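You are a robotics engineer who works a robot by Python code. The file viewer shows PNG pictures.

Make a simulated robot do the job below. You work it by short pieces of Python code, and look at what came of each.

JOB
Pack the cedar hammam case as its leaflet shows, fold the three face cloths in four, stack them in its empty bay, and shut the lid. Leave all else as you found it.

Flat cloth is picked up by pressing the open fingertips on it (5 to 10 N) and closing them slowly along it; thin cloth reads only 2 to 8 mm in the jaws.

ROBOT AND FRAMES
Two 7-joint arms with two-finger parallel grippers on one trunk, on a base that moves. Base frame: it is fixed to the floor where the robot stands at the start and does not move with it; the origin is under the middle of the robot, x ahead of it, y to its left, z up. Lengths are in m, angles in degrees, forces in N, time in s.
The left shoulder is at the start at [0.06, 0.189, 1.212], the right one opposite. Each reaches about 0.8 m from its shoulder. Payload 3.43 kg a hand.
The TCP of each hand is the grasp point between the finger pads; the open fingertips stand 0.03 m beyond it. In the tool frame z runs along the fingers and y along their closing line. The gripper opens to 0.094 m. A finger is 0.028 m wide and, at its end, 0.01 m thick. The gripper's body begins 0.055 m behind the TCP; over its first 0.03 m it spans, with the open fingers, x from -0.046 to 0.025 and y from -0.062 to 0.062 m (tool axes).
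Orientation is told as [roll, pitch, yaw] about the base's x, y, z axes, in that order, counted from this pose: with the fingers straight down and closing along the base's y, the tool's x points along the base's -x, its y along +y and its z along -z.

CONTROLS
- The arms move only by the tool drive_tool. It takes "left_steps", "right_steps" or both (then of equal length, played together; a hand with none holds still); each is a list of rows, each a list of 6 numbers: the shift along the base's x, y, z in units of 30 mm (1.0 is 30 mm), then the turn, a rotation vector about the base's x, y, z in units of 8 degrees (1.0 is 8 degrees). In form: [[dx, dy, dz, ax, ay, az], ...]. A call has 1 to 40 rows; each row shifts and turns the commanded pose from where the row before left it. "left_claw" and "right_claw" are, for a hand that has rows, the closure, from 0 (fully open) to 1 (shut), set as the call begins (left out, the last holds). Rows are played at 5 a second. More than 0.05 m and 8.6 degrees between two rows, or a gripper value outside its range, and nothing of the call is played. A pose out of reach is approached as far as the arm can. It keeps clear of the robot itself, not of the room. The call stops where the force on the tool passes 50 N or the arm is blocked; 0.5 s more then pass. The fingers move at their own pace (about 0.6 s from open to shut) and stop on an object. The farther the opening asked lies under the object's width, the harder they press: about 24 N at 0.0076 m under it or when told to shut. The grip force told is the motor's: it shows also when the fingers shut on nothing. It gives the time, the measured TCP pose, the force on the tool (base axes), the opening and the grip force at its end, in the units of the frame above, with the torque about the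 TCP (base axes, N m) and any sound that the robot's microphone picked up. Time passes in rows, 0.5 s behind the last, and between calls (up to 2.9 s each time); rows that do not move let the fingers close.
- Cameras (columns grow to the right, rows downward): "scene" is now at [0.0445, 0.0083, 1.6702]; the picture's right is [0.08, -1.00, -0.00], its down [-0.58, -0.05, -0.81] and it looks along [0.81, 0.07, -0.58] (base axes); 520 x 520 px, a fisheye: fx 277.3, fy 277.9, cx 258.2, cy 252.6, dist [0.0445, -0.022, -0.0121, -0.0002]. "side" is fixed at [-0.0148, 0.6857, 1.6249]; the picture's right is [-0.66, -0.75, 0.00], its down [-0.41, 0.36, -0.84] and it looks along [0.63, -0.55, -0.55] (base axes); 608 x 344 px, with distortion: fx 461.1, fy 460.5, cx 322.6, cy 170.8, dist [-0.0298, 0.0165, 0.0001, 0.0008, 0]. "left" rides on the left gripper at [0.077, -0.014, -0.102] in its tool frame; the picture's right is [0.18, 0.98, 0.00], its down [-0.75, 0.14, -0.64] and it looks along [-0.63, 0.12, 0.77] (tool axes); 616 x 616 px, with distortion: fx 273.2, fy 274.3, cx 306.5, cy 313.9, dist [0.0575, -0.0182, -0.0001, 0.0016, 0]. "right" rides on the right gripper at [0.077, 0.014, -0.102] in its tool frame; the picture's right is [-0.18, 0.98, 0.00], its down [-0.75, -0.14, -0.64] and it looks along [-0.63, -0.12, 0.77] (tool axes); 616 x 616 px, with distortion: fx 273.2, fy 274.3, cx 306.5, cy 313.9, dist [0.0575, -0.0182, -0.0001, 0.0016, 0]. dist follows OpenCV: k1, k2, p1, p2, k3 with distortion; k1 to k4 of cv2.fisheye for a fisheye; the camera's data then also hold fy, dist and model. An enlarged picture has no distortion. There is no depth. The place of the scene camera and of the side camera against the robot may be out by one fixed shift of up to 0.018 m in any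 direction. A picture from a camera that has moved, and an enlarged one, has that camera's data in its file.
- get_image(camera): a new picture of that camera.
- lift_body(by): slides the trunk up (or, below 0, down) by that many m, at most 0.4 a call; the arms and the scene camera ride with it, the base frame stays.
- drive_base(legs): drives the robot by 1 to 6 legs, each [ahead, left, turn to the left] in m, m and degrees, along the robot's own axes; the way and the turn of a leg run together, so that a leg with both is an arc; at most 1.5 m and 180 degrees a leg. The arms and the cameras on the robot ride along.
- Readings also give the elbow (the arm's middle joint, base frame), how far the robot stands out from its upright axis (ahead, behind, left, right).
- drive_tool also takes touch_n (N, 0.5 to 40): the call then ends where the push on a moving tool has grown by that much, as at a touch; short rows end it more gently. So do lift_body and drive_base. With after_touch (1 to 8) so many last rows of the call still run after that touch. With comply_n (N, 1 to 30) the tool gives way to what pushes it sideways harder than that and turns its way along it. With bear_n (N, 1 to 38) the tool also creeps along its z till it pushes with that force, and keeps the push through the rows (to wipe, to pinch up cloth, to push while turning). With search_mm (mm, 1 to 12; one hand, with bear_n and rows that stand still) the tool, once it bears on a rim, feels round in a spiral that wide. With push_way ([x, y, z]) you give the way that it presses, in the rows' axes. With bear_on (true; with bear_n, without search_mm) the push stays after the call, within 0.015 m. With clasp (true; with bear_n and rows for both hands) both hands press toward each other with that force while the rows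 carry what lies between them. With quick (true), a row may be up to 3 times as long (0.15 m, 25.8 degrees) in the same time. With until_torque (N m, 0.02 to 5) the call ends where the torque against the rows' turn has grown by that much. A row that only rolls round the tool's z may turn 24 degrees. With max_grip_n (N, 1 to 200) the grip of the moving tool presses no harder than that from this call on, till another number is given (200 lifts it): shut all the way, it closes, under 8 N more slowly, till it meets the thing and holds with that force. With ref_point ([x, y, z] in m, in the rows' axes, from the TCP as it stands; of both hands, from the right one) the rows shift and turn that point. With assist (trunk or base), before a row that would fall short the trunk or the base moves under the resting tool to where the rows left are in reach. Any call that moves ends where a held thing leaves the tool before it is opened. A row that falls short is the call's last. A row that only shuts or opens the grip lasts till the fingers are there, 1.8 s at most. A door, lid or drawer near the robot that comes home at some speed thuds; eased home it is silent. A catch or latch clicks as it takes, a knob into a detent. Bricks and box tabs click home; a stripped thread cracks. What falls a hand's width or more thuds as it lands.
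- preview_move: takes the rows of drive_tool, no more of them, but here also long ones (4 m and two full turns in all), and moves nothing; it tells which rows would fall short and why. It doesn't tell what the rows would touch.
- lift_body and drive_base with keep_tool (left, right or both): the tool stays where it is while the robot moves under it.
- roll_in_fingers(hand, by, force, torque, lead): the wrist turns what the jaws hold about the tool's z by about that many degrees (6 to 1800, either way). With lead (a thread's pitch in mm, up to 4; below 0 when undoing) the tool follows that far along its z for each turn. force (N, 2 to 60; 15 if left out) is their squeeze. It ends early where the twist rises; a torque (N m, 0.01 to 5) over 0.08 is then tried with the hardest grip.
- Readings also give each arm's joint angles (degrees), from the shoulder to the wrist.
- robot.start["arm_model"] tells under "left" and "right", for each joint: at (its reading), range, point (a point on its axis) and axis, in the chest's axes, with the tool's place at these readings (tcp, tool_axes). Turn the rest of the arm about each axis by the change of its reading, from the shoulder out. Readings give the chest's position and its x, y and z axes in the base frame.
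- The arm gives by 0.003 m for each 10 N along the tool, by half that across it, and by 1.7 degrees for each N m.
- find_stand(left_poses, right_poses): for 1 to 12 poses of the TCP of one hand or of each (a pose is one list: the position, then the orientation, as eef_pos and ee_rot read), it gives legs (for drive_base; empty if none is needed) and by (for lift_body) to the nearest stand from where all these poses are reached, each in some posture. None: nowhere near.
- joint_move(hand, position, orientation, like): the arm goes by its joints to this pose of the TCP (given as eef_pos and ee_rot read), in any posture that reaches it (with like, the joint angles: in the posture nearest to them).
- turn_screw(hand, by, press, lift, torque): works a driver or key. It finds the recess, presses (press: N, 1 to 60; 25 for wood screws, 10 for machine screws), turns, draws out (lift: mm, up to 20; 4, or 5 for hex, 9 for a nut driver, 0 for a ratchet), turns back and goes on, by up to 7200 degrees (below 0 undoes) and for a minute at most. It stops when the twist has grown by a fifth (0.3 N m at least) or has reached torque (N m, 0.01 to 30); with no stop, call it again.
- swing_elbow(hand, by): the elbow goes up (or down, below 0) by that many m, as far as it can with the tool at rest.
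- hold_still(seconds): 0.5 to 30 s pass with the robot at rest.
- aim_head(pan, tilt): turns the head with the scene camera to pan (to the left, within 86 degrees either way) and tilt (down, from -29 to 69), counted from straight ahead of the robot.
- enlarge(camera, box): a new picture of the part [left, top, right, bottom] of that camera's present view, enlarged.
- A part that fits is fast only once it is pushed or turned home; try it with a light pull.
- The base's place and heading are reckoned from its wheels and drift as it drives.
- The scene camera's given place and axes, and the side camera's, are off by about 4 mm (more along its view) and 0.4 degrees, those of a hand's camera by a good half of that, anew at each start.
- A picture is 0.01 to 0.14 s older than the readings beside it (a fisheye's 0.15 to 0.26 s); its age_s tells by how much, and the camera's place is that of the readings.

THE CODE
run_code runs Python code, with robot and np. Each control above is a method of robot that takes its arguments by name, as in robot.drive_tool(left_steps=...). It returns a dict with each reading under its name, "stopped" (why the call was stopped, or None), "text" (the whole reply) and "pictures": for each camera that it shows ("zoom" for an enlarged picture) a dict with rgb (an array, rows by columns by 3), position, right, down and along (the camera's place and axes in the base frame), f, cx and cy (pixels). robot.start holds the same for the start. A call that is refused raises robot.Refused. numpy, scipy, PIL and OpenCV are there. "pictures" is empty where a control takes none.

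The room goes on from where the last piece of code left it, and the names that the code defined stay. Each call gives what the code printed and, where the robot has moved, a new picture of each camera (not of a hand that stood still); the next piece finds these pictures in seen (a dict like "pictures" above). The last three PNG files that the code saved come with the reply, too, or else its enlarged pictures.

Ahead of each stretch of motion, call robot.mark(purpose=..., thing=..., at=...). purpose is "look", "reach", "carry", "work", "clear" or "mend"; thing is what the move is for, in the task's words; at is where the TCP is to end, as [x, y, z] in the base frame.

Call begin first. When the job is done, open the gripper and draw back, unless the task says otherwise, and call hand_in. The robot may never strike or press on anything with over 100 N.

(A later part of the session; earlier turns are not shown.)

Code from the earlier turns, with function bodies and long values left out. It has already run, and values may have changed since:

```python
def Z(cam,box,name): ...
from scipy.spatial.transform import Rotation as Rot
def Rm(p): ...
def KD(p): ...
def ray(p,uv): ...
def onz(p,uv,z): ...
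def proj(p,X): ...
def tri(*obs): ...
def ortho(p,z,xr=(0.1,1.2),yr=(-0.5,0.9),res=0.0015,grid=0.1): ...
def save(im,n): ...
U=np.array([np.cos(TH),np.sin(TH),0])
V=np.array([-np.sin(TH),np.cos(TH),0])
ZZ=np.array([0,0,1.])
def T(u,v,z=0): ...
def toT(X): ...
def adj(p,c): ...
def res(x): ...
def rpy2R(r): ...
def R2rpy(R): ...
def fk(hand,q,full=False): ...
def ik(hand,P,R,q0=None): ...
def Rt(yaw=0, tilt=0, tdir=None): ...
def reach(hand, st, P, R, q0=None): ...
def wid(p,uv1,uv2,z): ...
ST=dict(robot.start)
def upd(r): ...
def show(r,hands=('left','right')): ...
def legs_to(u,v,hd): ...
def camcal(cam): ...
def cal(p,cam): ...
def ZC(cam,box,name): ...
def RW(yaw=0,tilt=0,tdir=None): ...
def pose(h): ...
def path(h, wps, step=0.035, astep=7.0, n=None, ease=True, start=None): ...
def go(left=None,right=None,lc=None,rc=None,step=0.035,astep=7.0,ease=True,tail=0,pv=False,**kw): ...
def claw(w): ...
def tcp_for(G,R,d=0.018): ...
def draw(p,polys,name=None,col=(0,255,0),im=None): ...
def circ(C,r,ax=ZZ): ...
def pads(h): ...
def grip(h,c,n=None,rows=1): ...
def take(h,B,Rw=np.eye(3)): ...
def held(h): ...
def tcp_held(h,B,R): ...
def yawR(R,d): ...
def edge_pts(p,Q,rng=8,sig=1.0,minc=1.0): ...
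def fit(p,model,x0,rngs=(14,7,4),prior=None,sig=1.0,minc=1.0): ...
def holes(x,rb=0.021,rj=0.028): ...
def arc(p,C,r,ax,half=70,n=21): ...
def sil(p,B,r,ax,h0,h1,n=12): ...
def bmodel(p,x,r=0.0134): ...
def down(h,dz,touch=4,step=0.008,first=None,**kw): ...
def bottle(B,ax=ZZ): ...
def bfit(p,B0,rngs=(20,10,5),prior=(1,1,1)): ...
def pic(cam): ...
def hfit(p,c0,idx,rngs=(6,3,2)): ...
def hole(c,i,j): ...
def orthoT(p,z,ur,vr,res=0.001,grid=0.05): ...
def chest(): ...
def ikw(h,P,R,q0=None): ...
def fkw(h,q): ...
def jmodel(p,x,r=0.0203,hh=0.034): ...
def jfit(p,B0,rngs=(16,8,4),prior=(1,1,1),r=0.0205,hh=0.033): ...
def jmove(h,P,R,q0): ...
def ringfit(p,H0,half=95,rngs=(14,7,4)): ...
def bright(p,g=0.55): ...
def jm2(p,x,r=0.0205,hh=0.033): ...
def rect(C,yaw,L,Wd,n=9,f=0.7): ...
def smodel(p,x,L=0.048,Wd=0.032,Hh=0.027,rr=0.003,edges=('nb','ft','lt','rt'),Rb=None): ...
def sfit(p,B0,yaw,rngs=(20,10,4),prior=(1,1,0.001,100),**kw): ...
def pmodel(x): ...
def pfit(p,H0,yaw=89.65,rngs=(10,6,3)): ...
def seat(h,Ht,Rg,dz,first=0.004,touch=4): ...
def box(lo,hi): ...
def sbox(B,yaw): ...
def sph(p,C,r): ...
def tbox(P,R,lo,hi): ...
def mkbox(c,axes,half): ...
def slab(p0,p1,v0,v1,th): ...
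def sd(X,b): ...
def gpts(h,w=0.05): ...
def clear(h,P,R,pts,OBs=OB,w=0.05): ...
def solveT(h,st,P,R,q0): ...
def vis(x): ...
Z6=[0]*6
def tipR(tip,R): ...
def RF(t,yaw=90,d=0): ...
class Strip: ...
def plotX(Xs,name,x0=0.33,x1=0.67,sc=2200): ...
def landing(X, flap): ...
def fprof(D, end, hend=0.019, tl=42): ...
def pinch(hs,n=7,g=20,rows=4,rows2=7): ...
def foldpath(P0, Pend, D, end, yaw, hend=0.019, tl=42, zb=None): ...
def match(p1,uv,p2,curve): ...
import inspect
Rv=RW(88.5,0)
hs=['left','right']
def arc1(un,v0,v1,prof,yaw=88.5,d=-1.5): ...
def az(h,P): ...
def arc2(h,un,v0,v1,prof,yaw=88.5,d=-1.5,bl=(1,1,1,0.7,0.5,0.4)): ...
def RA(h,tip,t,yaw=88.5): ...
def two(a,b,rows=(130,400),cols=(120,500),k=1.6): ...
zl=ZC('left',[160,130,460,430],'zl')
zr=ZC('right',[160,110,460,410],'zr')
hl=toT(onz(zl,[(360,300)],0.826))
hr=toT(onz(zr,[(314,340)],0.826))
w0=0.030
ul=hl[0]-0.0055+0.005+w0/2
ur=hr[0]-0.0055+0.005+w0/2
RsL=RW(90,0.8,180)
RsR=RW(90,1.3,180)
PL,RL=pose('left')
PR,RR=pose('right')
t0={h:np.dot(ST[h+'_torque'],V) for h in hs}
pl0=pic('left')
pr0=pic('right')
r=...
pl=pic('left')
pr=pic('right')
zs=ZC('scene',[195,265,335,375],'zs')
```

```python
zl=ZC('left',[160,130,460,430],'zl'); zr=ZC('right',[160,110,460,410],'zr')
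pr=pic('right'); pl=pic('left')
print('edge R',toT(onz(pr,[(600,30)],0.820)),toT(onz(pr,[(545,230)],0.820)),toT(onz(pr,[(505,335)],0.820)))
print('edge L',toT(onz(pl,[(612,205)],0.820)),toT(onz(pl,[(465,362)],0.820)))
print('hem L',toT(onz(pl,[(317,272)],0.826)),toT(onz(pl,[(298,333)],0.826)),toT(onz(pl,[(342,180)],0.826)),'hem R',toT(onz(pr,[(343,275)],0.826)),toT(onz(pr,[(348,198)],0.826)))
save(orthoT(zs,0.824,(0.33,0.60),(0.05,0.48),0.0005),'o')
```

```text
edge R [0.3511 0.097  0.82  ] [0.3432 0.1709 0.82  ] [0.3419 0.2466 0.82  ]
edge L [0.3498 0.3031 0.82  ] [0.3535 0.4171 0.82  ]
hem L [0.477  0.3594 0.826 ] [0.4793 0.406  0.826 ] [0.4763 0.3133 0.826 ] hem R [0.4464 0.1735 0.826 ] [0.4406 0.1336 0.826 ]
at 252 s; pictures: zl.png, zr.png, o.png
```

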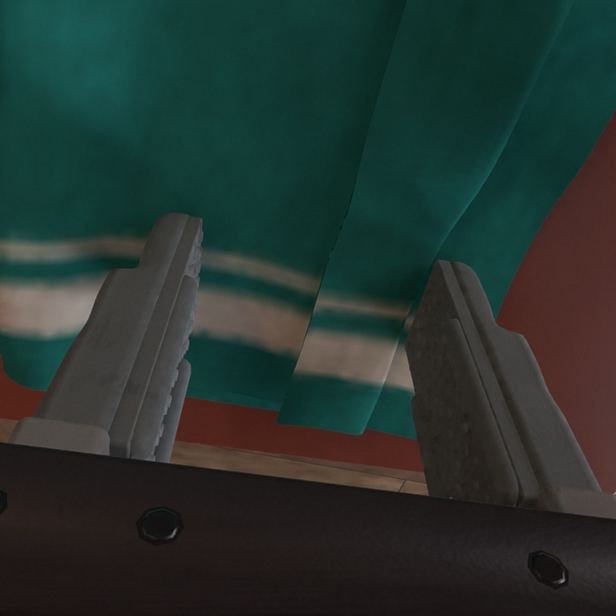

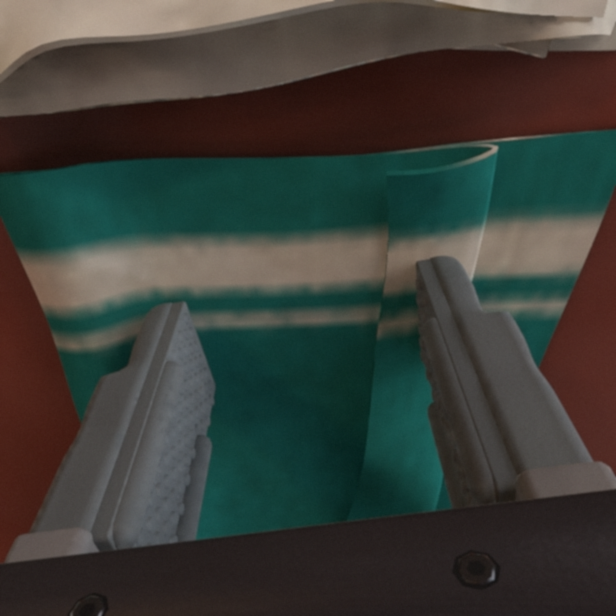

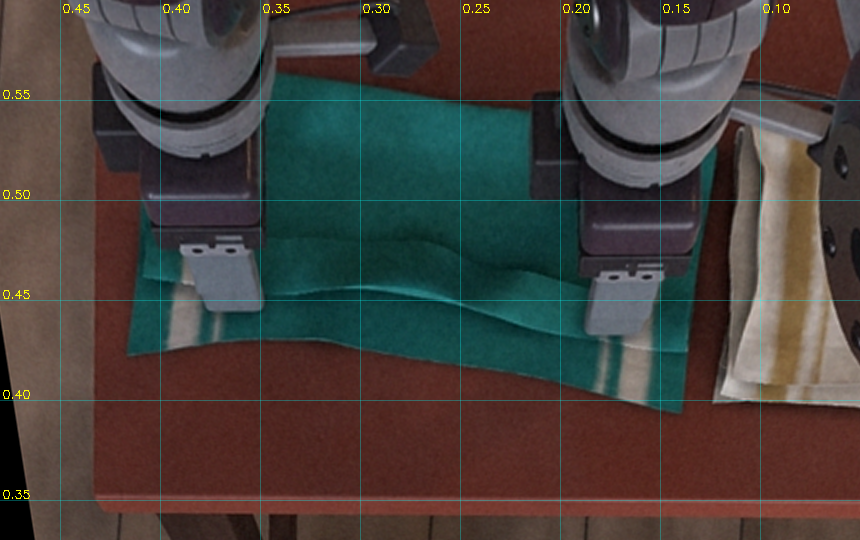

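```python
R0=RW(90,0)
PL,RL=pose('left'); PR,RR=pose('right')
WL=[(PL+0.018*ZZ,R0),(T(0.494,0.358,0.872),R0),(T(0.494,0.358,0.856),R0),(T(0.362,0.358,0.854),R0),(T(0.48,0.358,0.854),R0)]
WR=[(PR+0.018*ZZ,R0),(T(0.463,0.178,0.872),R0),(T(0.463,0.178,0.856),R0),(T(0.356,0.178,0.854),R0),(T(0.474,0.178,0.854),R0)]
r=go(left=WL,right=WR,step=0.015,pv=True)
```

```text
36 every row is in reach
at 252 s; pictures: scene, side
```

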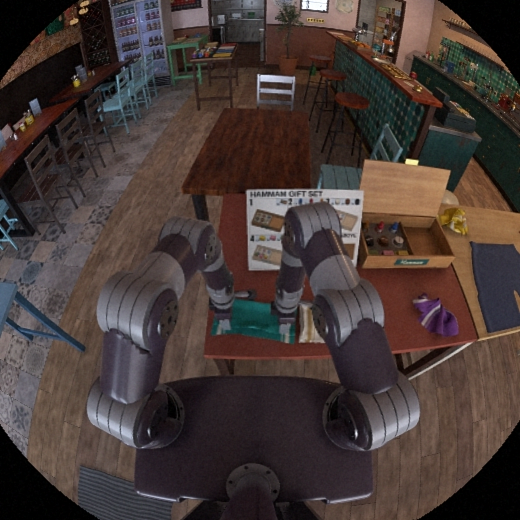

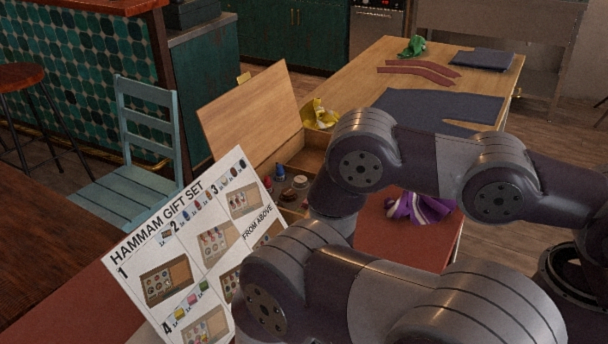

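```python
robot.mark(purpose='mend',thing='teal face cloth, let the turned-back edge drop open over the table edge',at=[float(x) for x in T(0.362,0.358,0.854)])
go(left=[(PL+0.02*ZZ,R0)],right=[(PR+0.02*ZZ,R0)],step=0.02,ease=False)
go(left=[(T(0.494,0.358,0.876),R0)],right=[(T(0.463,0.178,0.876),R0)],lc=1.0,rc=1.0,step=0.005,ease=False,max_grip_n=20)
go(left=[(T(0.494,0.358,0.855),R0)],right=[(T(0.463,0.178,0.855),R0)],step=0.01)
r=upd(robot.drive_tool(left_steps=[Z6]*3,right_steps=[Z6]*3,bear_n=4)); show(r)
pl0=pic('left');pr0=pic('right')
PL,RL=pose('left'); PR,RR=pose('right')
go(left=[(T(0.364,0.358,PL[2]),R0)],right=[(T(0.358,0.178,PR[2]),R0)],step=0.016,bear_n=4)
pl=pic('left');pr=pic('right')
save(np.concatenate([two(pl0,pr0),two(pl,pr)],0),'h')
zs=ZC('scene',[195,285,335,395],'zs')
```

```text
t=256.2 stop=None
 left T[0.4814 0.3621 0.8704] rot[0.5, 0.3, 0.0] F[0.6, 0.1, -0.2] w=0.0581 g=0.0 q[-15.0, 50.8, 38.2, 79.0, -2.7, 12.1, -4.9]
 right T[0.4657 0.1703 0.8693] rot[0.6, -0.2, 0.0] F[-0.1, -0.1, -0.1] w=0.0581 g=0.1 q[-14.7, 75.6, -12.1, 115.2, 27.3, 0.8, 10.0]
 base [-0.0428, 0.2704, 22.7] chest [-0.0415, 0.2696, 1.2656]
t=257.5 stop=None
 left T[0.4937 0.3586 0.876 ] rot[-0.3, -0.1, -0.1] F[0.3, 0.1, 0.2] w=0.0173 g=1.1 q[-14.6, 51.3, 36.8, 77.7, 1.2, 14.0, -9.1]
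 right T[0.4623 0.1781 0.8761] rot[0.6, -0.4, 0.0] F[-0.9, -0.1, -0.4] w=0.0095 g=0.0 q[-16.2, 74.3, -11.9, 116.4, 27.4, 0.5, 11.3]
 base [-0.0428, 0.2704, 22.7] chest [-0.0415, 0.2695, 1.2656]
t=259.0 stop=None
 left T[0.4938 0.3578 0.8559] rot[0.1, 0.3, -0.1] F[0.1, -0.2, 1.8] w=0.0000 g=19.1 q[-15.0, 55.3, 36.4, 74.6, -0.6, 13.8, -7.1]
 right T[0.4625 0.1782 0.8549] rot[0.3, 0.2, 0.0] F[-0.2, -0.7, 0.9] w=0.0000 g=19.1 q[-16.1, 77.9, -11.5, 112.7, 26.9, 0.8, 11.7]
 base [-0.0428, 0.2704, 22.7] chest [-0.0417, 0.2695, 1.2656]
t=259.8 stop=None
 left T[0.4938 0.3578 0.8556] rot[0.1, 0.3, -0.1] F[0.2, 0.0, 2.5] w=0.0000 g=19.0 q[-15.0, 55.5, 36.4, 74.5, -0.7, 13.8, -6.9]
 right T[0.4626 0.1782 0.8541] rot[0.4, 0.1, 0.0] F[-0.1, -1.0, 5.1] w=0.0000 g=18.9 q[-16.1, 78.0, -11.4, 112.5, 27.0, 0.7, 11.7]
 base [-0.0428, 0.2704, 22.7] chest [-0.042, 0.2693, 1.2656]
  ! left_mean force: [0.18, 0.0, 2.88]
  ! right_mean force: [-0.23, -0.82, 2.52]
t=262.3 stop=None
 left T[0.3648 0.3574 0.8542] rot[0.0, -0.3, -0.1] F[1.6, 0.2, 2.8] w=0.0000 g=18.8 q[-22.1, 43.7, 51.2, 93.2, 0.2, -8.4, -0.7]
 right T[0.3583 0.1788 0.854 ] rot[-0.1, -0.2, -0.1] F[1.4, -0.2, 5.5] w=0.0000 g=19.3 q[-23.3, 68.8, 7.7, 122.4, 0.8, -18.9, 45.2]
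 base [-0.0428, 0.2704, 22.7] chest [-0.0422, 0.2693, 1.2655]
at 263 s; pictures: scene, right, left, side, h.png, zs.png
```

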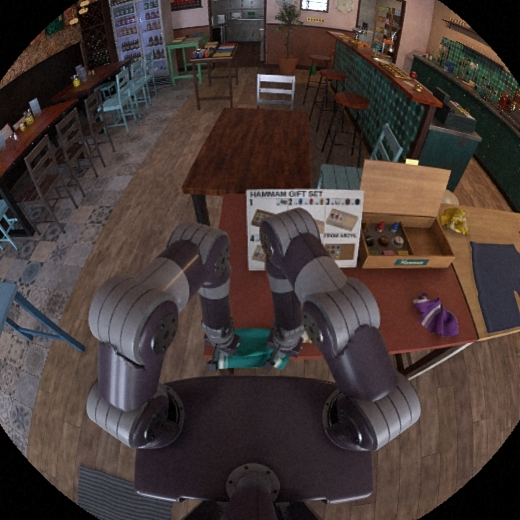

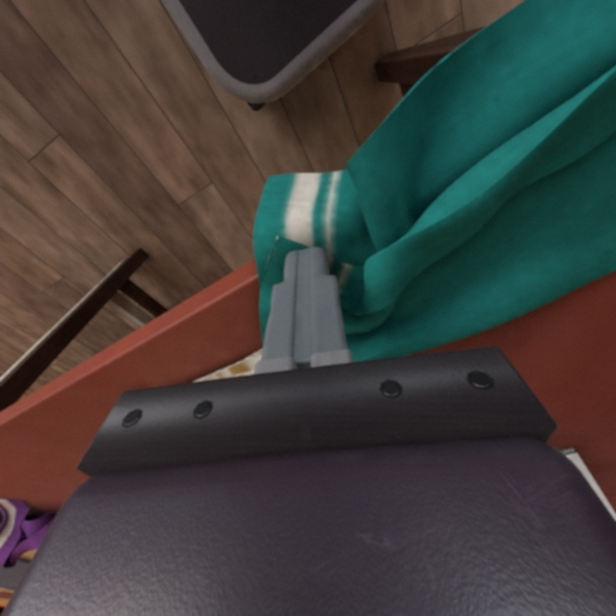

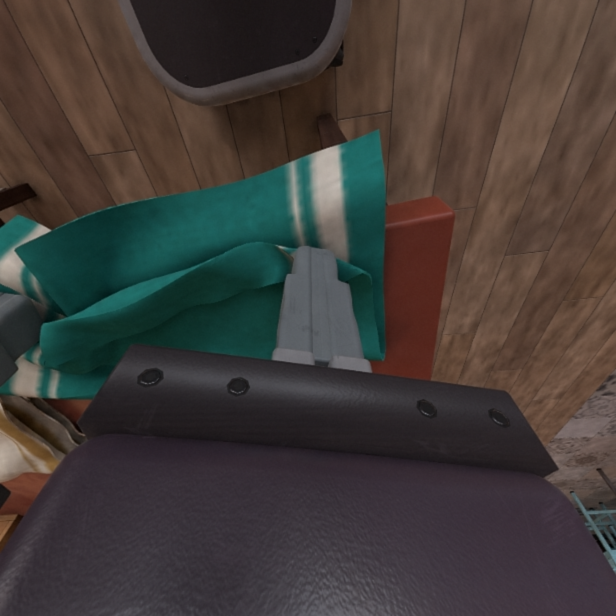

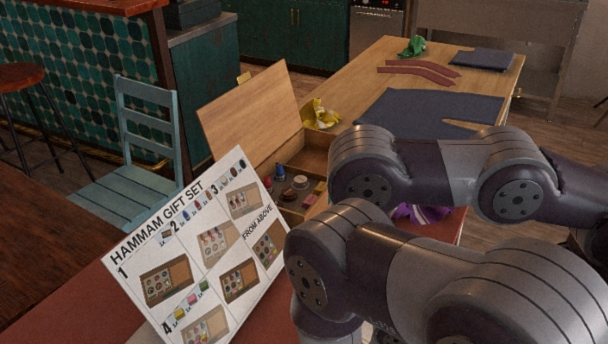

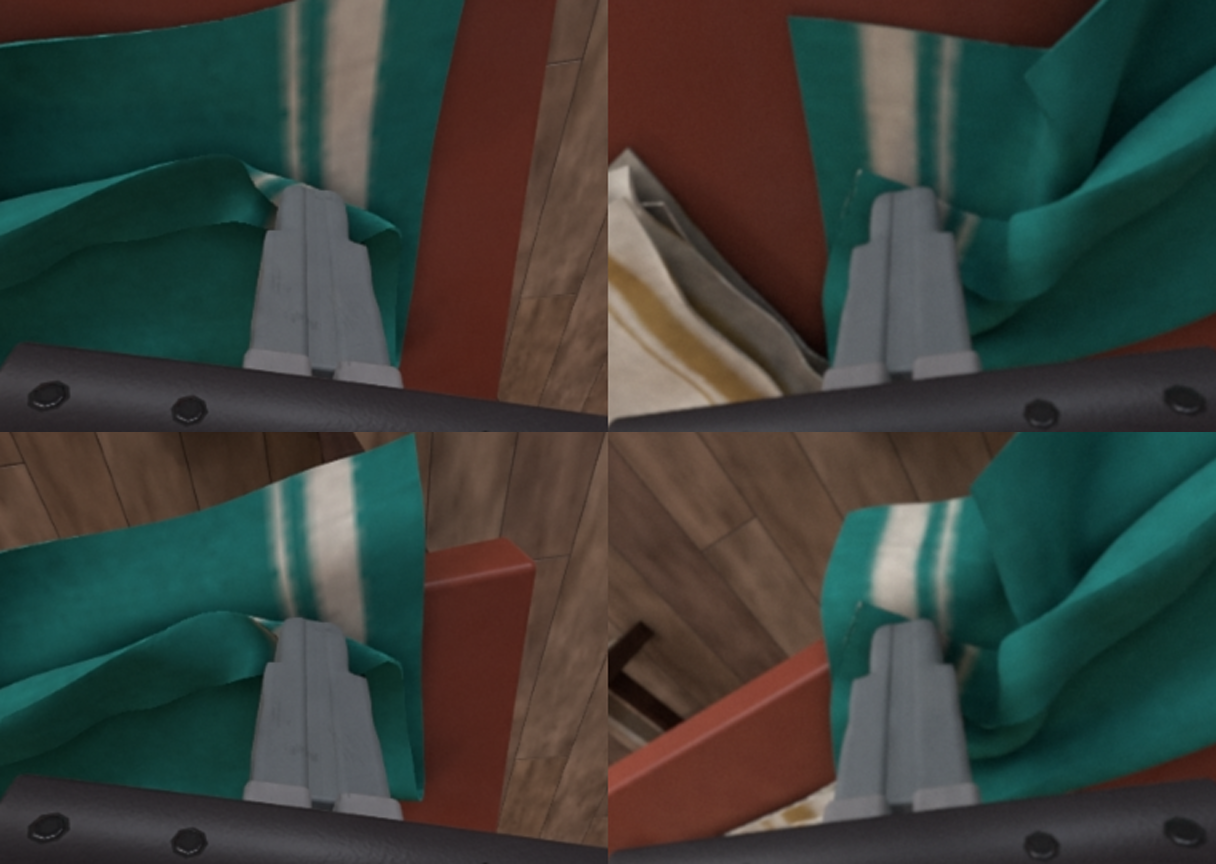

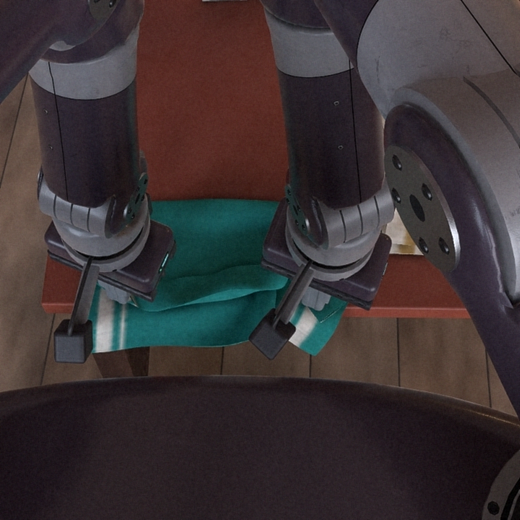

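```python
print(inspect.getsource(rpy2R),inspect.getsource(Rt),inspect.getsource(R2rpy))
R0=np.diag([-1.0,1.0,-1.0])
for h in hs:
    P,R=pose(h); _,Rf,_=fkw(h,ST[h+'_joint angles']); print(np.round(R,2).tolist(),np.round(Rf,2).tolist())
print(np.round(RW(88.5,0)-Rv,4))
import builtins
names=set()
for k,f in list(globals().items()):
    if inspect.isfunction(f):
        def rec(c):
            s=set(c.co_names)
            for x in c.co_consts:
                if inspect.iscode(x): s|=rec(x)
            return s
        names|={n for n in rec(f.__code__) if n in globals() and not callable(globals()[n]) and not inspect.ismodule(globals()[n])}
print(sorted(names))
pl=pic('left');pr=pic('right')
save(np.concatenate([pl['rgb'],pr['rgb']],1),'h')
```

```text
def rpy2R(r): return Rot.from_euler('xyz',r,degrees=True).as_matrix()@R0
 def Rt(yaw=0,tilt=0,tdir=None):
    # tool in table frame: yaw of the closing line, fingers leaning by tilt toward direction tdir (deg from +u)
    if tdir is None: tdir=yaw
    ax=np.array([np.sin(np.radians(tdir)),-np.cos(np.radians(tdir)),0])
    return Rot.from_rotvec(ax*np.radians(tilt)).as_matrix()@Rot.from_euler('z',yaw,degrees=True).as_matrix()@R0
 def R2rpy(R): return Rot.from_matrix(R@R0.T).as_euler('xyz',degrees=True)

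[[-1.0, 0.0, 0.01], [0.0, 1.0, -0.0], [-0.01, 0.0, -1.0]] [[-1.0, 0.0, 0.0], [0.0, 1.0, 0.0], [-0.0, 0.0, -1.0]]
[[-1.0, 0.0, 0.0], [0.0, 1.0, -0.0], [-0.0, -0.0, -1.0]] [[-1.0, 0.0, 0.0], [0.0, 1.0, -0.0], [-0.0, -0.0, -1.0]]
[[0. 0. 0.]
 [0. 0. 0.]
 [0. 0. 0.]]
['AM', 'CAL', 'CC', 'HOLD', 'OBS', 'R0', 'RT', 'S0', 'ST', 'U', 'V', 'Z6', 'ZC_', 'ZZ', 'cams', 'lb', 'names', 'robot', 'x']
at 263 s; pictures: h.png
```

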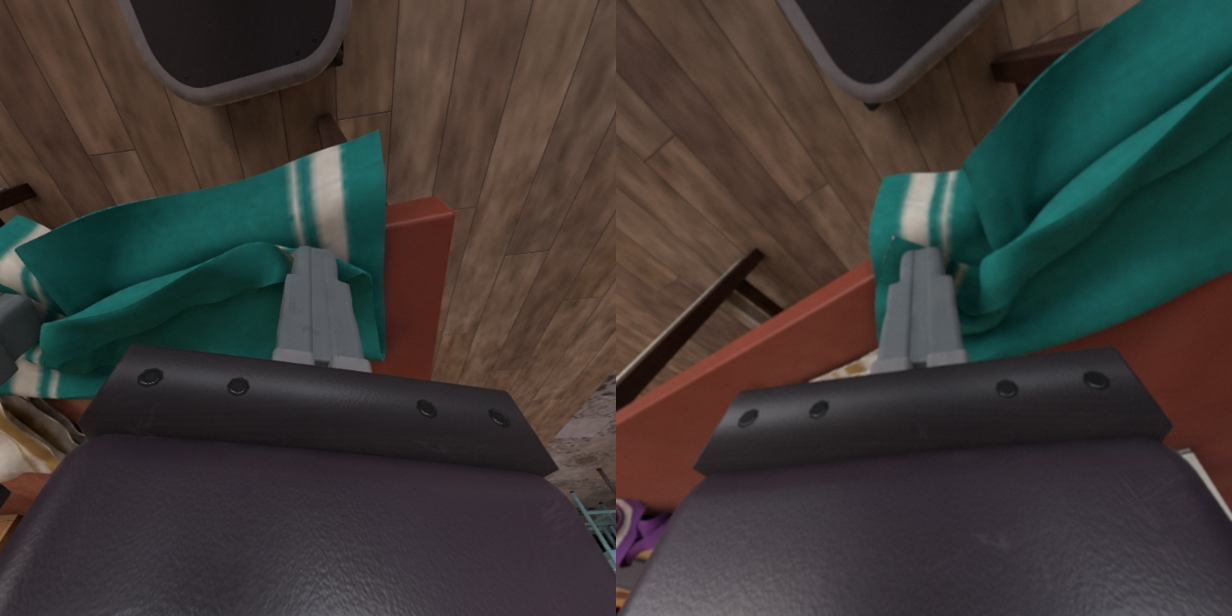

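```python
zs=ZC('scene',[200,320,310,385],'zs')
zl=ZC('left',[240,90,480,330],'zl'); zr=ZC('right',[220,110,440,330],'zr')
```

```text
at 263 s; pictures: zs.png, zl.png, zr.png
```

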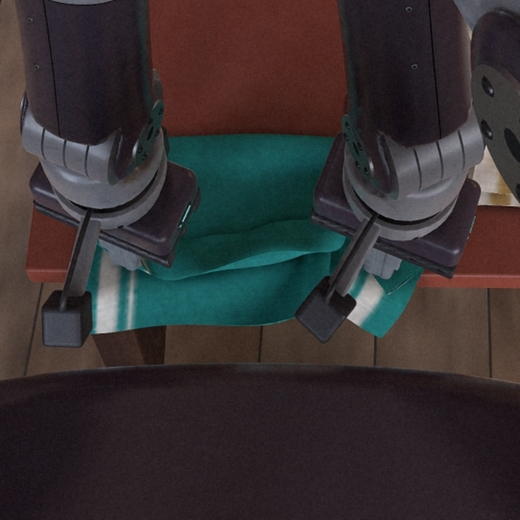

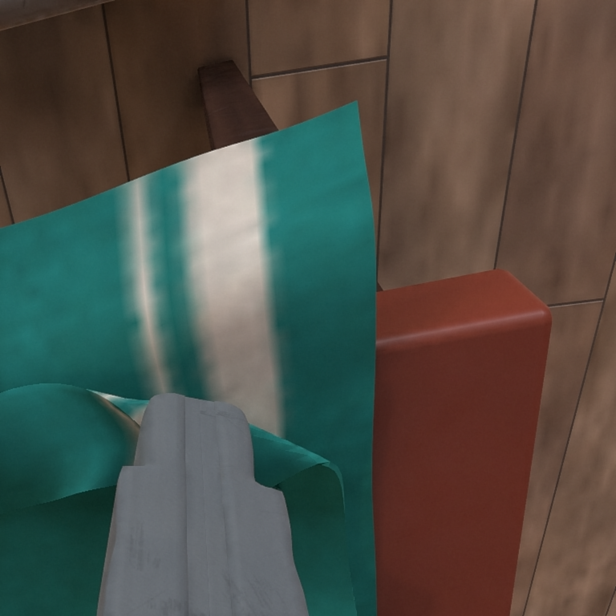

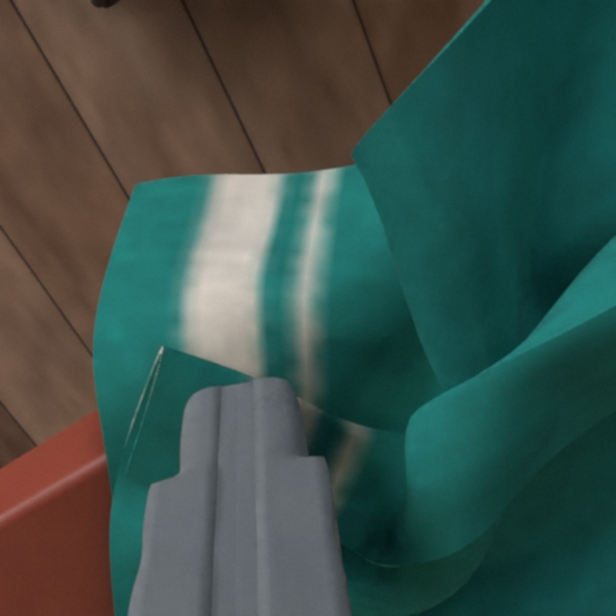

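```python
for n,obs in [('L stripe end',[(zs,(107,333)),(zl,(223,149))]),('L thin end',[(zs,(129,330)),(zl,(138,178))]),('NR',[(zs,(381,338)),(zr,(134,185))]),('NR lr',[(pl,(17,216)),(zr,(134,185))]),('pleat',[(pl,(17,249)),(zr,(353,157))])]:
    X,e=tri(*obs); print(n,toT(X),e)
for z in [0.82,0.81,0.80,0.79]: print(z,toT(onz(zl,[(357,101)],z)),toT(onz(zl,[(223,149)],z)),toT(onz(zr,[(134,185)],z)),toT(onz(zr,[(245,175)],z)))
print('table corner',toT(onz(zl,[(548,318)],0.819)),toT(onz(zl,[(378,348)],0.819)),'R edge',toT(onz(zr,[(105,457)],0.819)),toT(onz(zr,[(0,522)],0.819)))
print(toT(zl['position']),toT(zr['position']))
```

```text
L stripe end [0.3117 0.3732 0.8174] [0.7, 0.7]
L thin end [0.3136 0.3583 0.8167] [0.9, 0.9]
NR [0.3121 0.1846 0.8048] [1.0, 1.0]
NR lr [0.3158 0.1794 0.7819] [1.3, 1.3]
pleat [0.3219 0.2207 0.8315] [0.3, 0.3]
0.82 [0.3082 0.3954 0.82  ] [0.3107 0.3735 0.82  ] [0.309  0.1889 0.82  ] [0.3175 0.2048 0.82  ]
0.81 [0.3098 0.3972 0.81  ] [0.3124 0.3737 0.81  ] [0.3105 0.1864 0.81  ] [0.3195 0.2035 0.81  ]
0.8 [0.3114 0.399  0.8   ] [0.3141 0.3739 0.8   ] [0.3119 0.1839 0.8   ] [0.3216 0.2022 0.8   ]
0.79 [0.3129 0.4008 0.79  ] [0.3159 0.3741 0.79  ] [0.3133 0.1814 0.79  ] [0.3236 0.2009 0.79  ]
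table corner [0.3508 0.43   0.819 ] [0.3505 0.3981 0.819 ] R edge [0.3472 0.1514 0.819 ] [0.3478 0.1211 0.819 ]
[0.2872 0.3711 0.9546] [0.2897 0.2225 0.9551]
at 263 s; pictures: none, as the robot has not moved
```

```python
PL,RL=pose('left'); PR,RR=pose('right')
robot.mark(purpose='mend',thing='teal face cloth, bring its corners level at the table edge',at=[float(x) for x in PL+0.026*U])
go(left=[(PL+0.026*U,RL)],right=[(PR+0.028*U,RR)],step=0.01,bear_n=4)
pl=pic('left');pr=pic('right')
save(np.concatenate([pl['rgb'],pr['rgb']],1),'h')
zl=ZC('left',[240,90,480,330],'zl'); zr=ZC('right',[220,110,440,330],'zr')
```

```text
t=264.1 stop=None
 left T[0.3893 0.3582 0.8545] rot[0.0, 0.0, -0.1] F[-1.2, -0.7, 4.5] w=0.0000 g=18.8 q[-20.1, 45.4, 48.5, 90.0, -0.3, -3.9, -2.3]
 right T[0.385  0.1776 0.854 ] rot[-0.2, 0.1, -0.1] F[-1.4, -0.9, 4.6] w=0.0000 g=19.2 q[-20.7, 69.1, 5.7, 118.6, 0.5, -13.2, 42.9]
 base [-0.0429, 0.2704, 22.7] chest [-0.043, 0.2691, 1.2656]
at 264 s; pictures: scene, right, left, side, h.png, zl.png, zr.png
```

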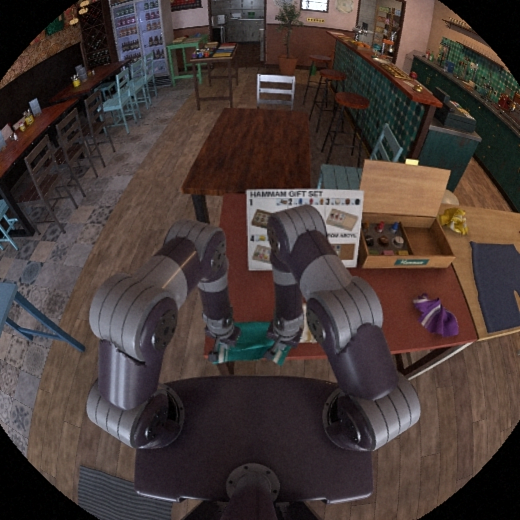

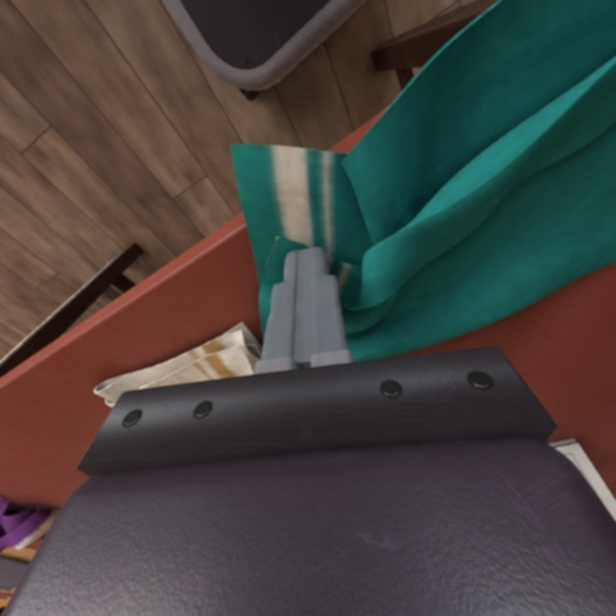

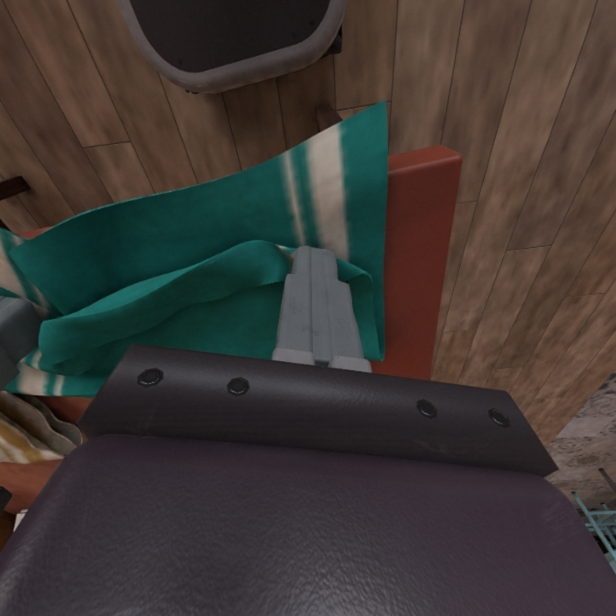

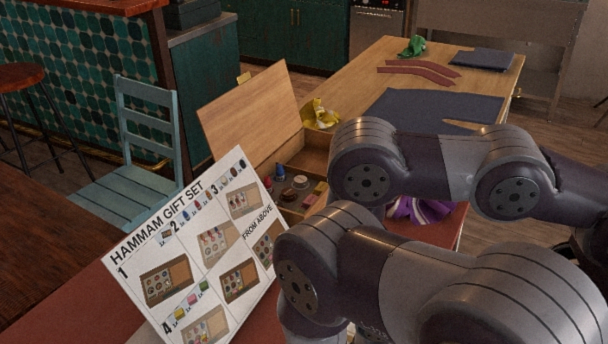

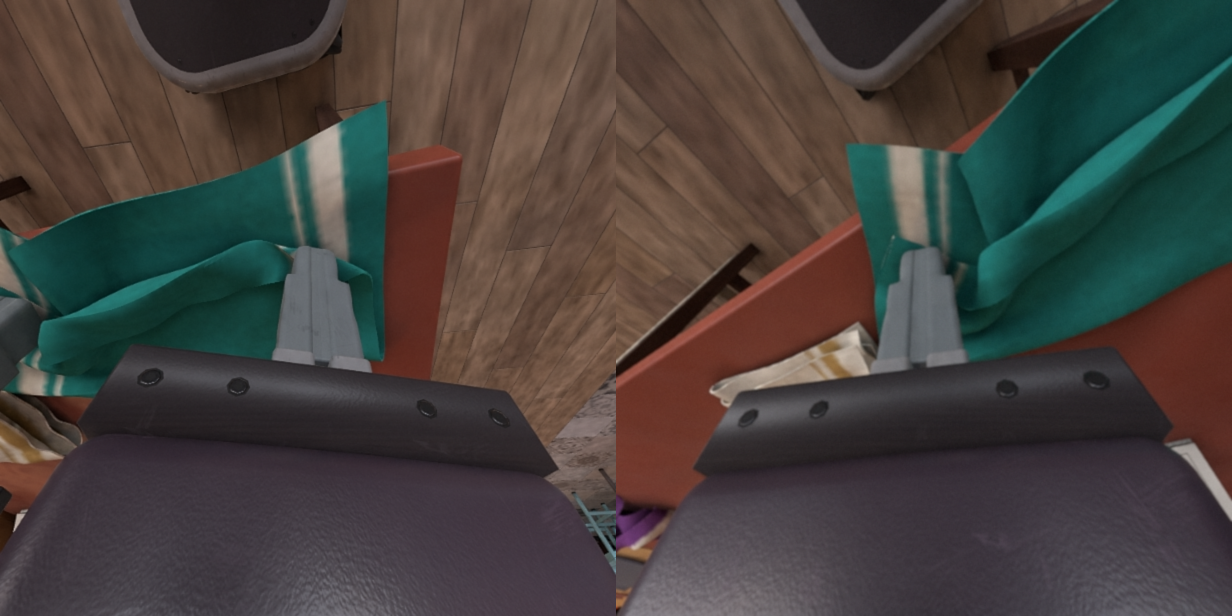

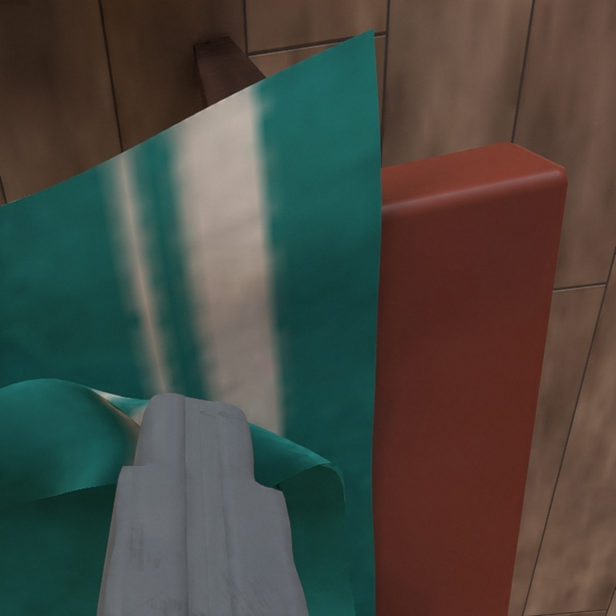

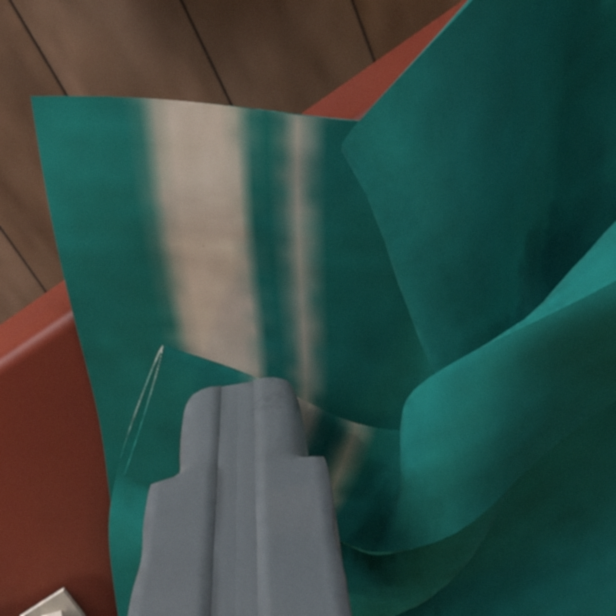

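```python
for n,p,uv in [('NL',zl,(374,31)),('L stripe',zl,(216,104)),('L thin',zl,(118,155)),('NR',zr,(32,96)),('R stripe',zr,(195,102)),('R thin',zr,(300,115)),('R side@edge',zr,(73,312))]:
    print(n,toT(onz(p,[uv],0.817)))
def stance(h,st,poses,q0):
    q=q0
    for P,R in poses:
        q,e,pts=solveT(h,st,P,R,q); print(h,np.round(q,0),round(e,4),'elbow',np.round(pts[3],2),'wrist',np.round(pts[5],2))
def tp(u,v,z,yaw,t,d): 
    R=Rt(yaw,t,d); return (np.array([u,v,z])-0.03*R[:,2],R)
for ur in [-0.08,-0.12]:
    print(ur); st=(ur,0.266,0,1.266)
    stance('left',st,[tp(0.34,0.378,0.818,90,58,0),tp(0.36,0.39,0.95,90,45,0),tp(0.38,0.39,1.12,90,35,0),tp(0.53,0.39,0.95,90,30,0),tp(0.40,0.39,0.84,90,42,0)],[-10,50,50,90,0,-60,98])
    stance('right',st,[tp(0.335,0.195,0.818,105,58,15),tp(0.36,0.16,0.95,90,45,0),tp(0.38,0.15,1.12,90,35,0),tp(0.53,0.15,0.95,90,30,0),tp(0.40,0.15,0.84,90,42,0)],[-10,50,50,90,0,-60,-80])
```

```text
NL [0.3245 0.3996 0.817 ]
L stripe [0.3291 0.3742 0.817 ]
L thin [0.333  0.3568 0.817 ]
NR [0.3174 0.1815 0.817 ]
R stripe [0.3317 0.2023 0.817 ]
R thin [0.3421 0.2152 0.817 ]
R side@edge [0.3471 0.1641 0.817 ]
-0.08
left [-25.  69.  57.  79.  22. -80. 100.] 0.0002 elbow [0.21 0.34 1.2 ] wrist [0.14 0.38 0.94]
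left [-17.  34.  47. 112.  14. -57.  94.] 0.0002 elbow [0.22 0.38 1.39] wrist [0.19 0.39 1.12]
left [-14.  11.  16. 129.  36. -13.  66.] 0.0011 elbow [0.11 0.42 1.55] wrist [0.25 0.39 1.31]
left [-9. 58.  7. 90. 40. -7. 57.] 0.0007 elbow [0.27 0.41 1.38] wrist [0.41 0.39 1.15]
left [-14.  65.  29.  99.  11. -55.  94.] 0.0004 elbow [0.27 0.38 1.29] wrist [0.24 0.39 1.01]
right [-22.  69.  57.  78.   6. -82. -87.] 0.0002 elbow [0.22 0.17 1.2 ] wrist [0.14 0.14 0.94]
right [-21.  34.  47. 111.  18. -56. -85.] 0.0002 elbow [0.21 0.17 1.39] wrist [0.19 0.16 1.12]
right [ -15.   12.   15.  129.   40.  -14. -116.] 0.0011 elbow [0.11 0.11 1.55] wrist [0.25 0.15 1.31]
right [ -10.   59.    6.   90.   45.   -7. -126.] 0.0007 elbow [0.27 0.13 1.38] wrist [0.41 0.15 1.15]
right [-15.  66.  28.  99.  13. -55. -86.] 0.0004 elbow [0.27 0.16 1.29] wrist [0.24 0.15 1.01]
-0.12
left [-21.  69.  52.  76.  18. -75.  97.] 0.0002 elbow [0.19 0.36 1.21] wrist [0.14 0.38 0.94]
left [-14.  36.  44. 106.  13. -51.  92.] 0.0002 elbow [0.19 0.39 1.39] wrist [0.19 0.39 1.12]
left [-12.  19.  10. 124.  42. -10.  58.] 0.0018 elbow [0.1  0.42 1.54] wrist [0.25 0.39 1.31]
left [ -8.  50.  35.  56. -25.   9. 121.] 0.0033 elbow [0.22 0.42 1.34] wrist [0.41 0.39 1.15]
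left [-10.  40.  93.  16. -72.   5. 170.] 40.5754 elbow [0.13 0.42 1.25] wrist [0.29 0.39 1.04]
right [-18.  69.  53.  76.   3. -76. -89.] 0.0001 elbow [0.19 0.16 1.21] wrist [0.14 0.14 0.94]
right [-18.  36.  44. 105.  17. -50. -88.] 0.0002 elbow [0.18 0.16 1.39] wrist [0.19 0.16 1.12]
right [ -13.   20.   10.  124.   47.  -10. -125.] 0.0018 elbow [0.1  0.11 1.54] wrist [0.25 0.15 1.31]
right [  -9.   72.  -12.   89.   88.   -4. -170.] 3.9838 elbow [0.24 0.12 1.37] wrist [0.41 0.15 1.15]
right [-13.  77.   7. 105.  12. -50. -88.] 0.0008 elbow [0.25 0.15 1.29] wrist [0.24 0.15 1.01]
at 264 s; pictures: none, as the robot has not moved
```

```python
PL,RL=pose('left'); PR,RR=pose('right')
robot.mark(purpose='mend',thing='teal face cloth, square its right corner',at=[float(x) for x in PR])
Rz=lambda a: Rot.from_euler('z',a,degrees=True).as_matrix()
go(right=[(PR-0.001*U,Rz(26)@RR)],astep=6,bear_n=4)
zr=ZC('right',[200,90,440,330],'zr')
```

```text
t=265.8 stop=None
 right T[0.3842 0.1776 0.8541] rot[-0.3, 0.3, 25.9] F[-0.8, -0.6, 5.9] w=0.0000 g=18.7 q[-20.9, 68.6, 6.6, 118.2, 0.9, -13.0, 16.7]
 base [-0.0428, 0.2704, 22.7] chest [-0.0428, 0.2692, 1.2656]
at 266 s; pictures: scene, right, side, zr.png
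```

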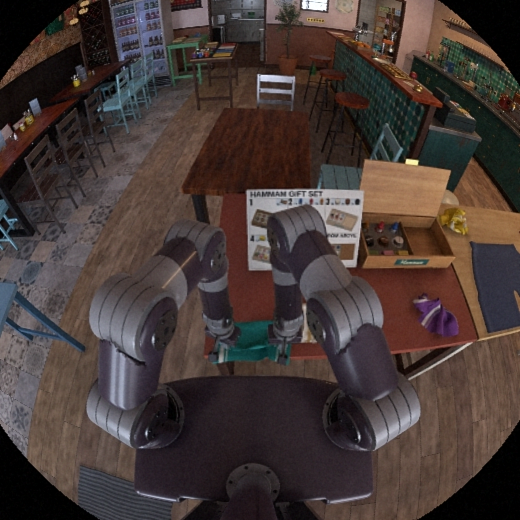

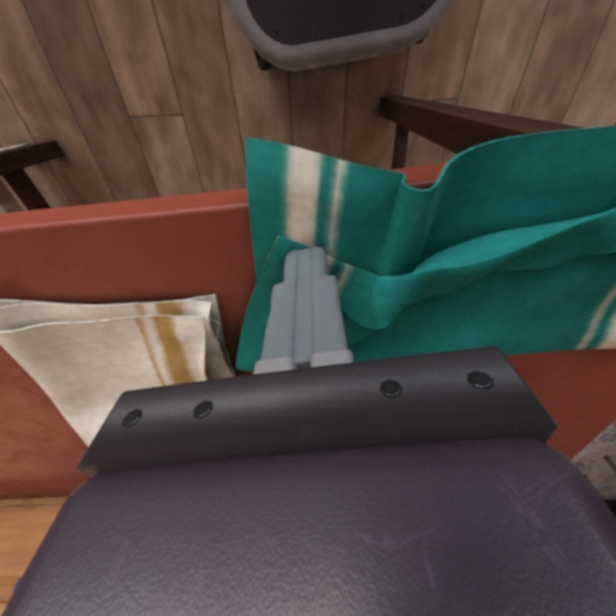

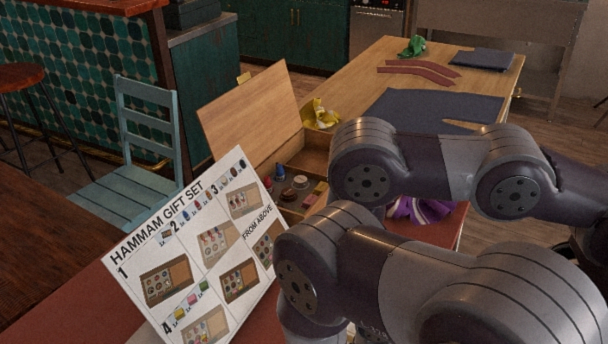

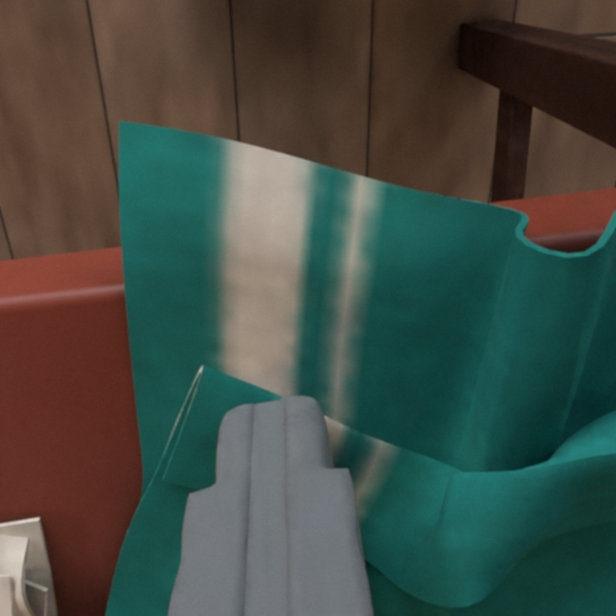

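```python
for n,p,uv in [('NR',zr,(119,122)),('R stripe',zr,(268,150)),('R side@edge',zr,(125,290))]:
    print(n,toT(onz(p,[uv],0.817)))
PL,RL=pose('left'); PR,RR=pose('right')
robot.mark(purpose='mend',thing='teal face cloth, take it by its overhanging corners',at=[float(x) for x in T(0.29,0.38,0.86)])
go(left=[(PL+0.03*ZZ,RL),(PL+0.06*ZZ-0.0*U,Rz(-10)@RL)],right=[(PR+0.03*ZZ,RR),(PR+0.06*ZZ,Rz(10)@RR)],step=0.03)
ps=pic('scene'); save(orthoT(ps,0.82,(0.28,0.6),(0.0,0.5),0.001),'o')
L=legs_to(-0.10,0.30,22.7); L=[[float(a) for a in L[1]]]; print(L)
r=upd(robot.drive_base(legs=L)); show(r)
```

```text
NR [0.3201 0.1587 0.817 ]
R stripe [0.3271 0.1829 0.817 ]
R side@edge [0.3472 0.1527 0.817 ]
t=267.2 stop=None
 left T[0.3909 0.3576 0.9134] rot[-0.1, -0.2, -9.9] F[0.3, -0.4, -0.2] w=0.0000 g=18.8 q[-20.0, 38.1, 40.2, 103.7, -2.7, -2.4, -9.7]
 right T[0.3847 0.1775 0.9129] rot[-0.1, 0.3, 36.3] F[-0.1, -0.5, 0.2] w=0.0000 g=18.7 q[-20.8, 56.4, 8.6, 124.4, 0.6, -9.3, 6.5]
 base [-0.0428, 0.2704, 22.7] chest [-0.0417, 0.2693, 1.2675]
[[-0.16224259527267335, 0.0348901524686389, 0.0]]
t=269.0 stop=None
 left T[0.2299 0.3919 0.9137] rot[-0.1, -0.3, -9.8] F[0.4, 0.1, -0.5] w=0.0000 g=18.7 q[-20.0, 38.0, 40.5, 103.7, -2.4, -2.5, -10.0]
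 right T[0.2243 0.2119 0.9137] rot[-0.1, 0.2, 36.2] F[-0.6, -0.3, 0.0] w=0.0000 g=18.9 q[-20.9, 56.4, 8.6, 124.5, 0.6, -9.3, 6.6]
 base [-0.2021, 0.2405, 22.6] chest [-0.2035, 0.2403, 1.2675]
at 269 s; pictures: scene, right, left, side, o.png
```

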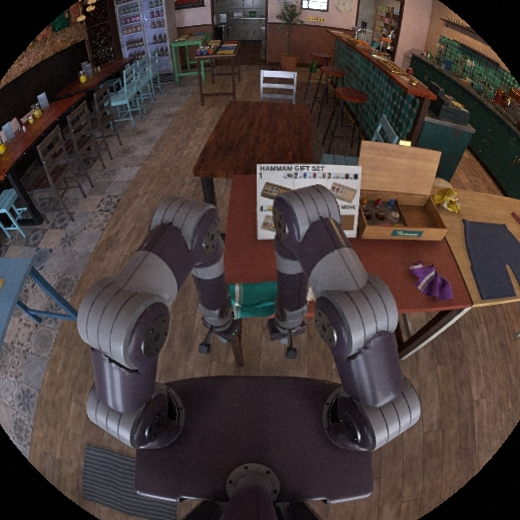

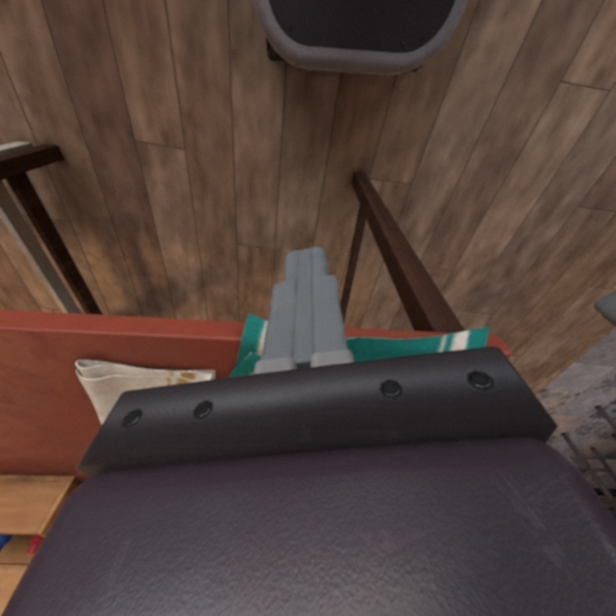

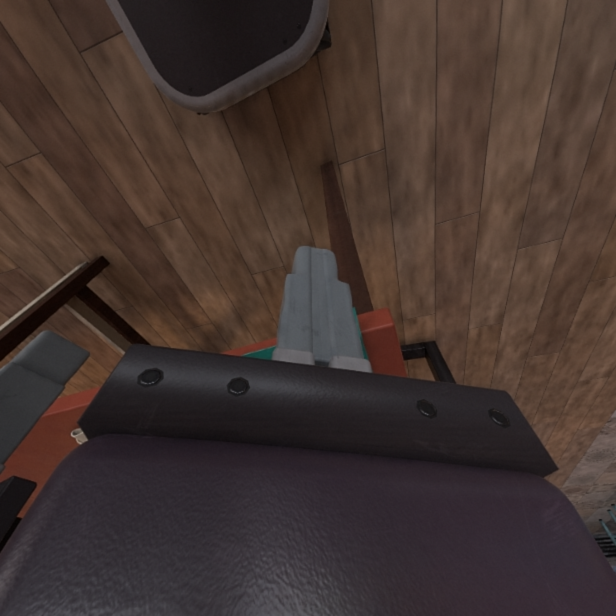

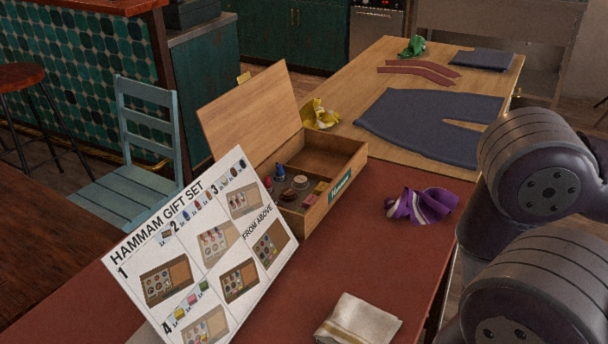

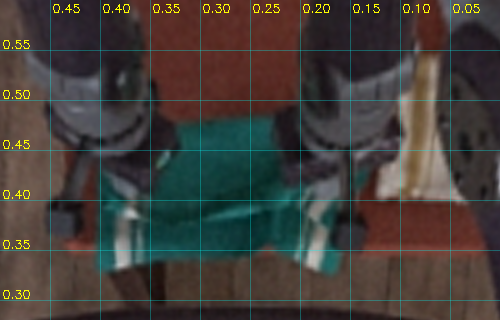

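```python
GL=RW(-90,58,0); GR=RW(90,58,0)
CL=T(0.3435,0.382,0.820); CR=T(0.341,0.176,0.820)
pL=tipR(CL-0.045*U+0.012*ZZ,GL); pR=tipR(CR-0.045*U+0.012*ZZ,GR)
mL=tipR(T(0.255,0.39,0.868),RW(-55,22,az('left',T(0.25,0.39,0.9)))); mR=tipR(T(0.25,0.20,0.868),RW(45,22,az('right',T(0.25,0.2,0.9))))
r=go(left=[mL,pL],right=[mR,pR],pv=True)
if 'every row' in r['text']:
    go(left=[mL,pL],right=[mR,pR],lc=claw(0.045),rc=claw(0.045))
    pl=pic('left');pr=pic('right')
    zl=ZC('left',[170,130,450,410],'zl'); zr=ZC('right',[170,130,450,410],'zr')
```

```text
16 every row is in reach
t=272.3 stop=stopped in row 15 (right hand): the arm was blocked (forearm on the other arm); the commanded pose is now the measured one
 left T[0.2661 0.3868 0.8612] rot[48.2, -6.0, -61.4] F[-0.5, -0.5, 0.8] w=0.0452 g=0.0 q[-35.1, 56.1, 58.6, 89.3, 28.0, -69.1, -67.2]
 right T[0.2629 0.1786 0.8612] rot[-48.2, -7.8, 103.6] F[-0.3, -0.6, -0.3] w=0.0445 g=0.1 q[-26.4, 76.7, 27.3, 113.8, 21.1, -83.3, -62.6]
 base [-0.2022, 0.2404, 22.6] chest [-0.2023, 0.2403, 1.2675]
at 272 s; hardest press of base, trunk or arm so far: 46 N; pictures: scene, right, left, side, zl.png, zr.png
```

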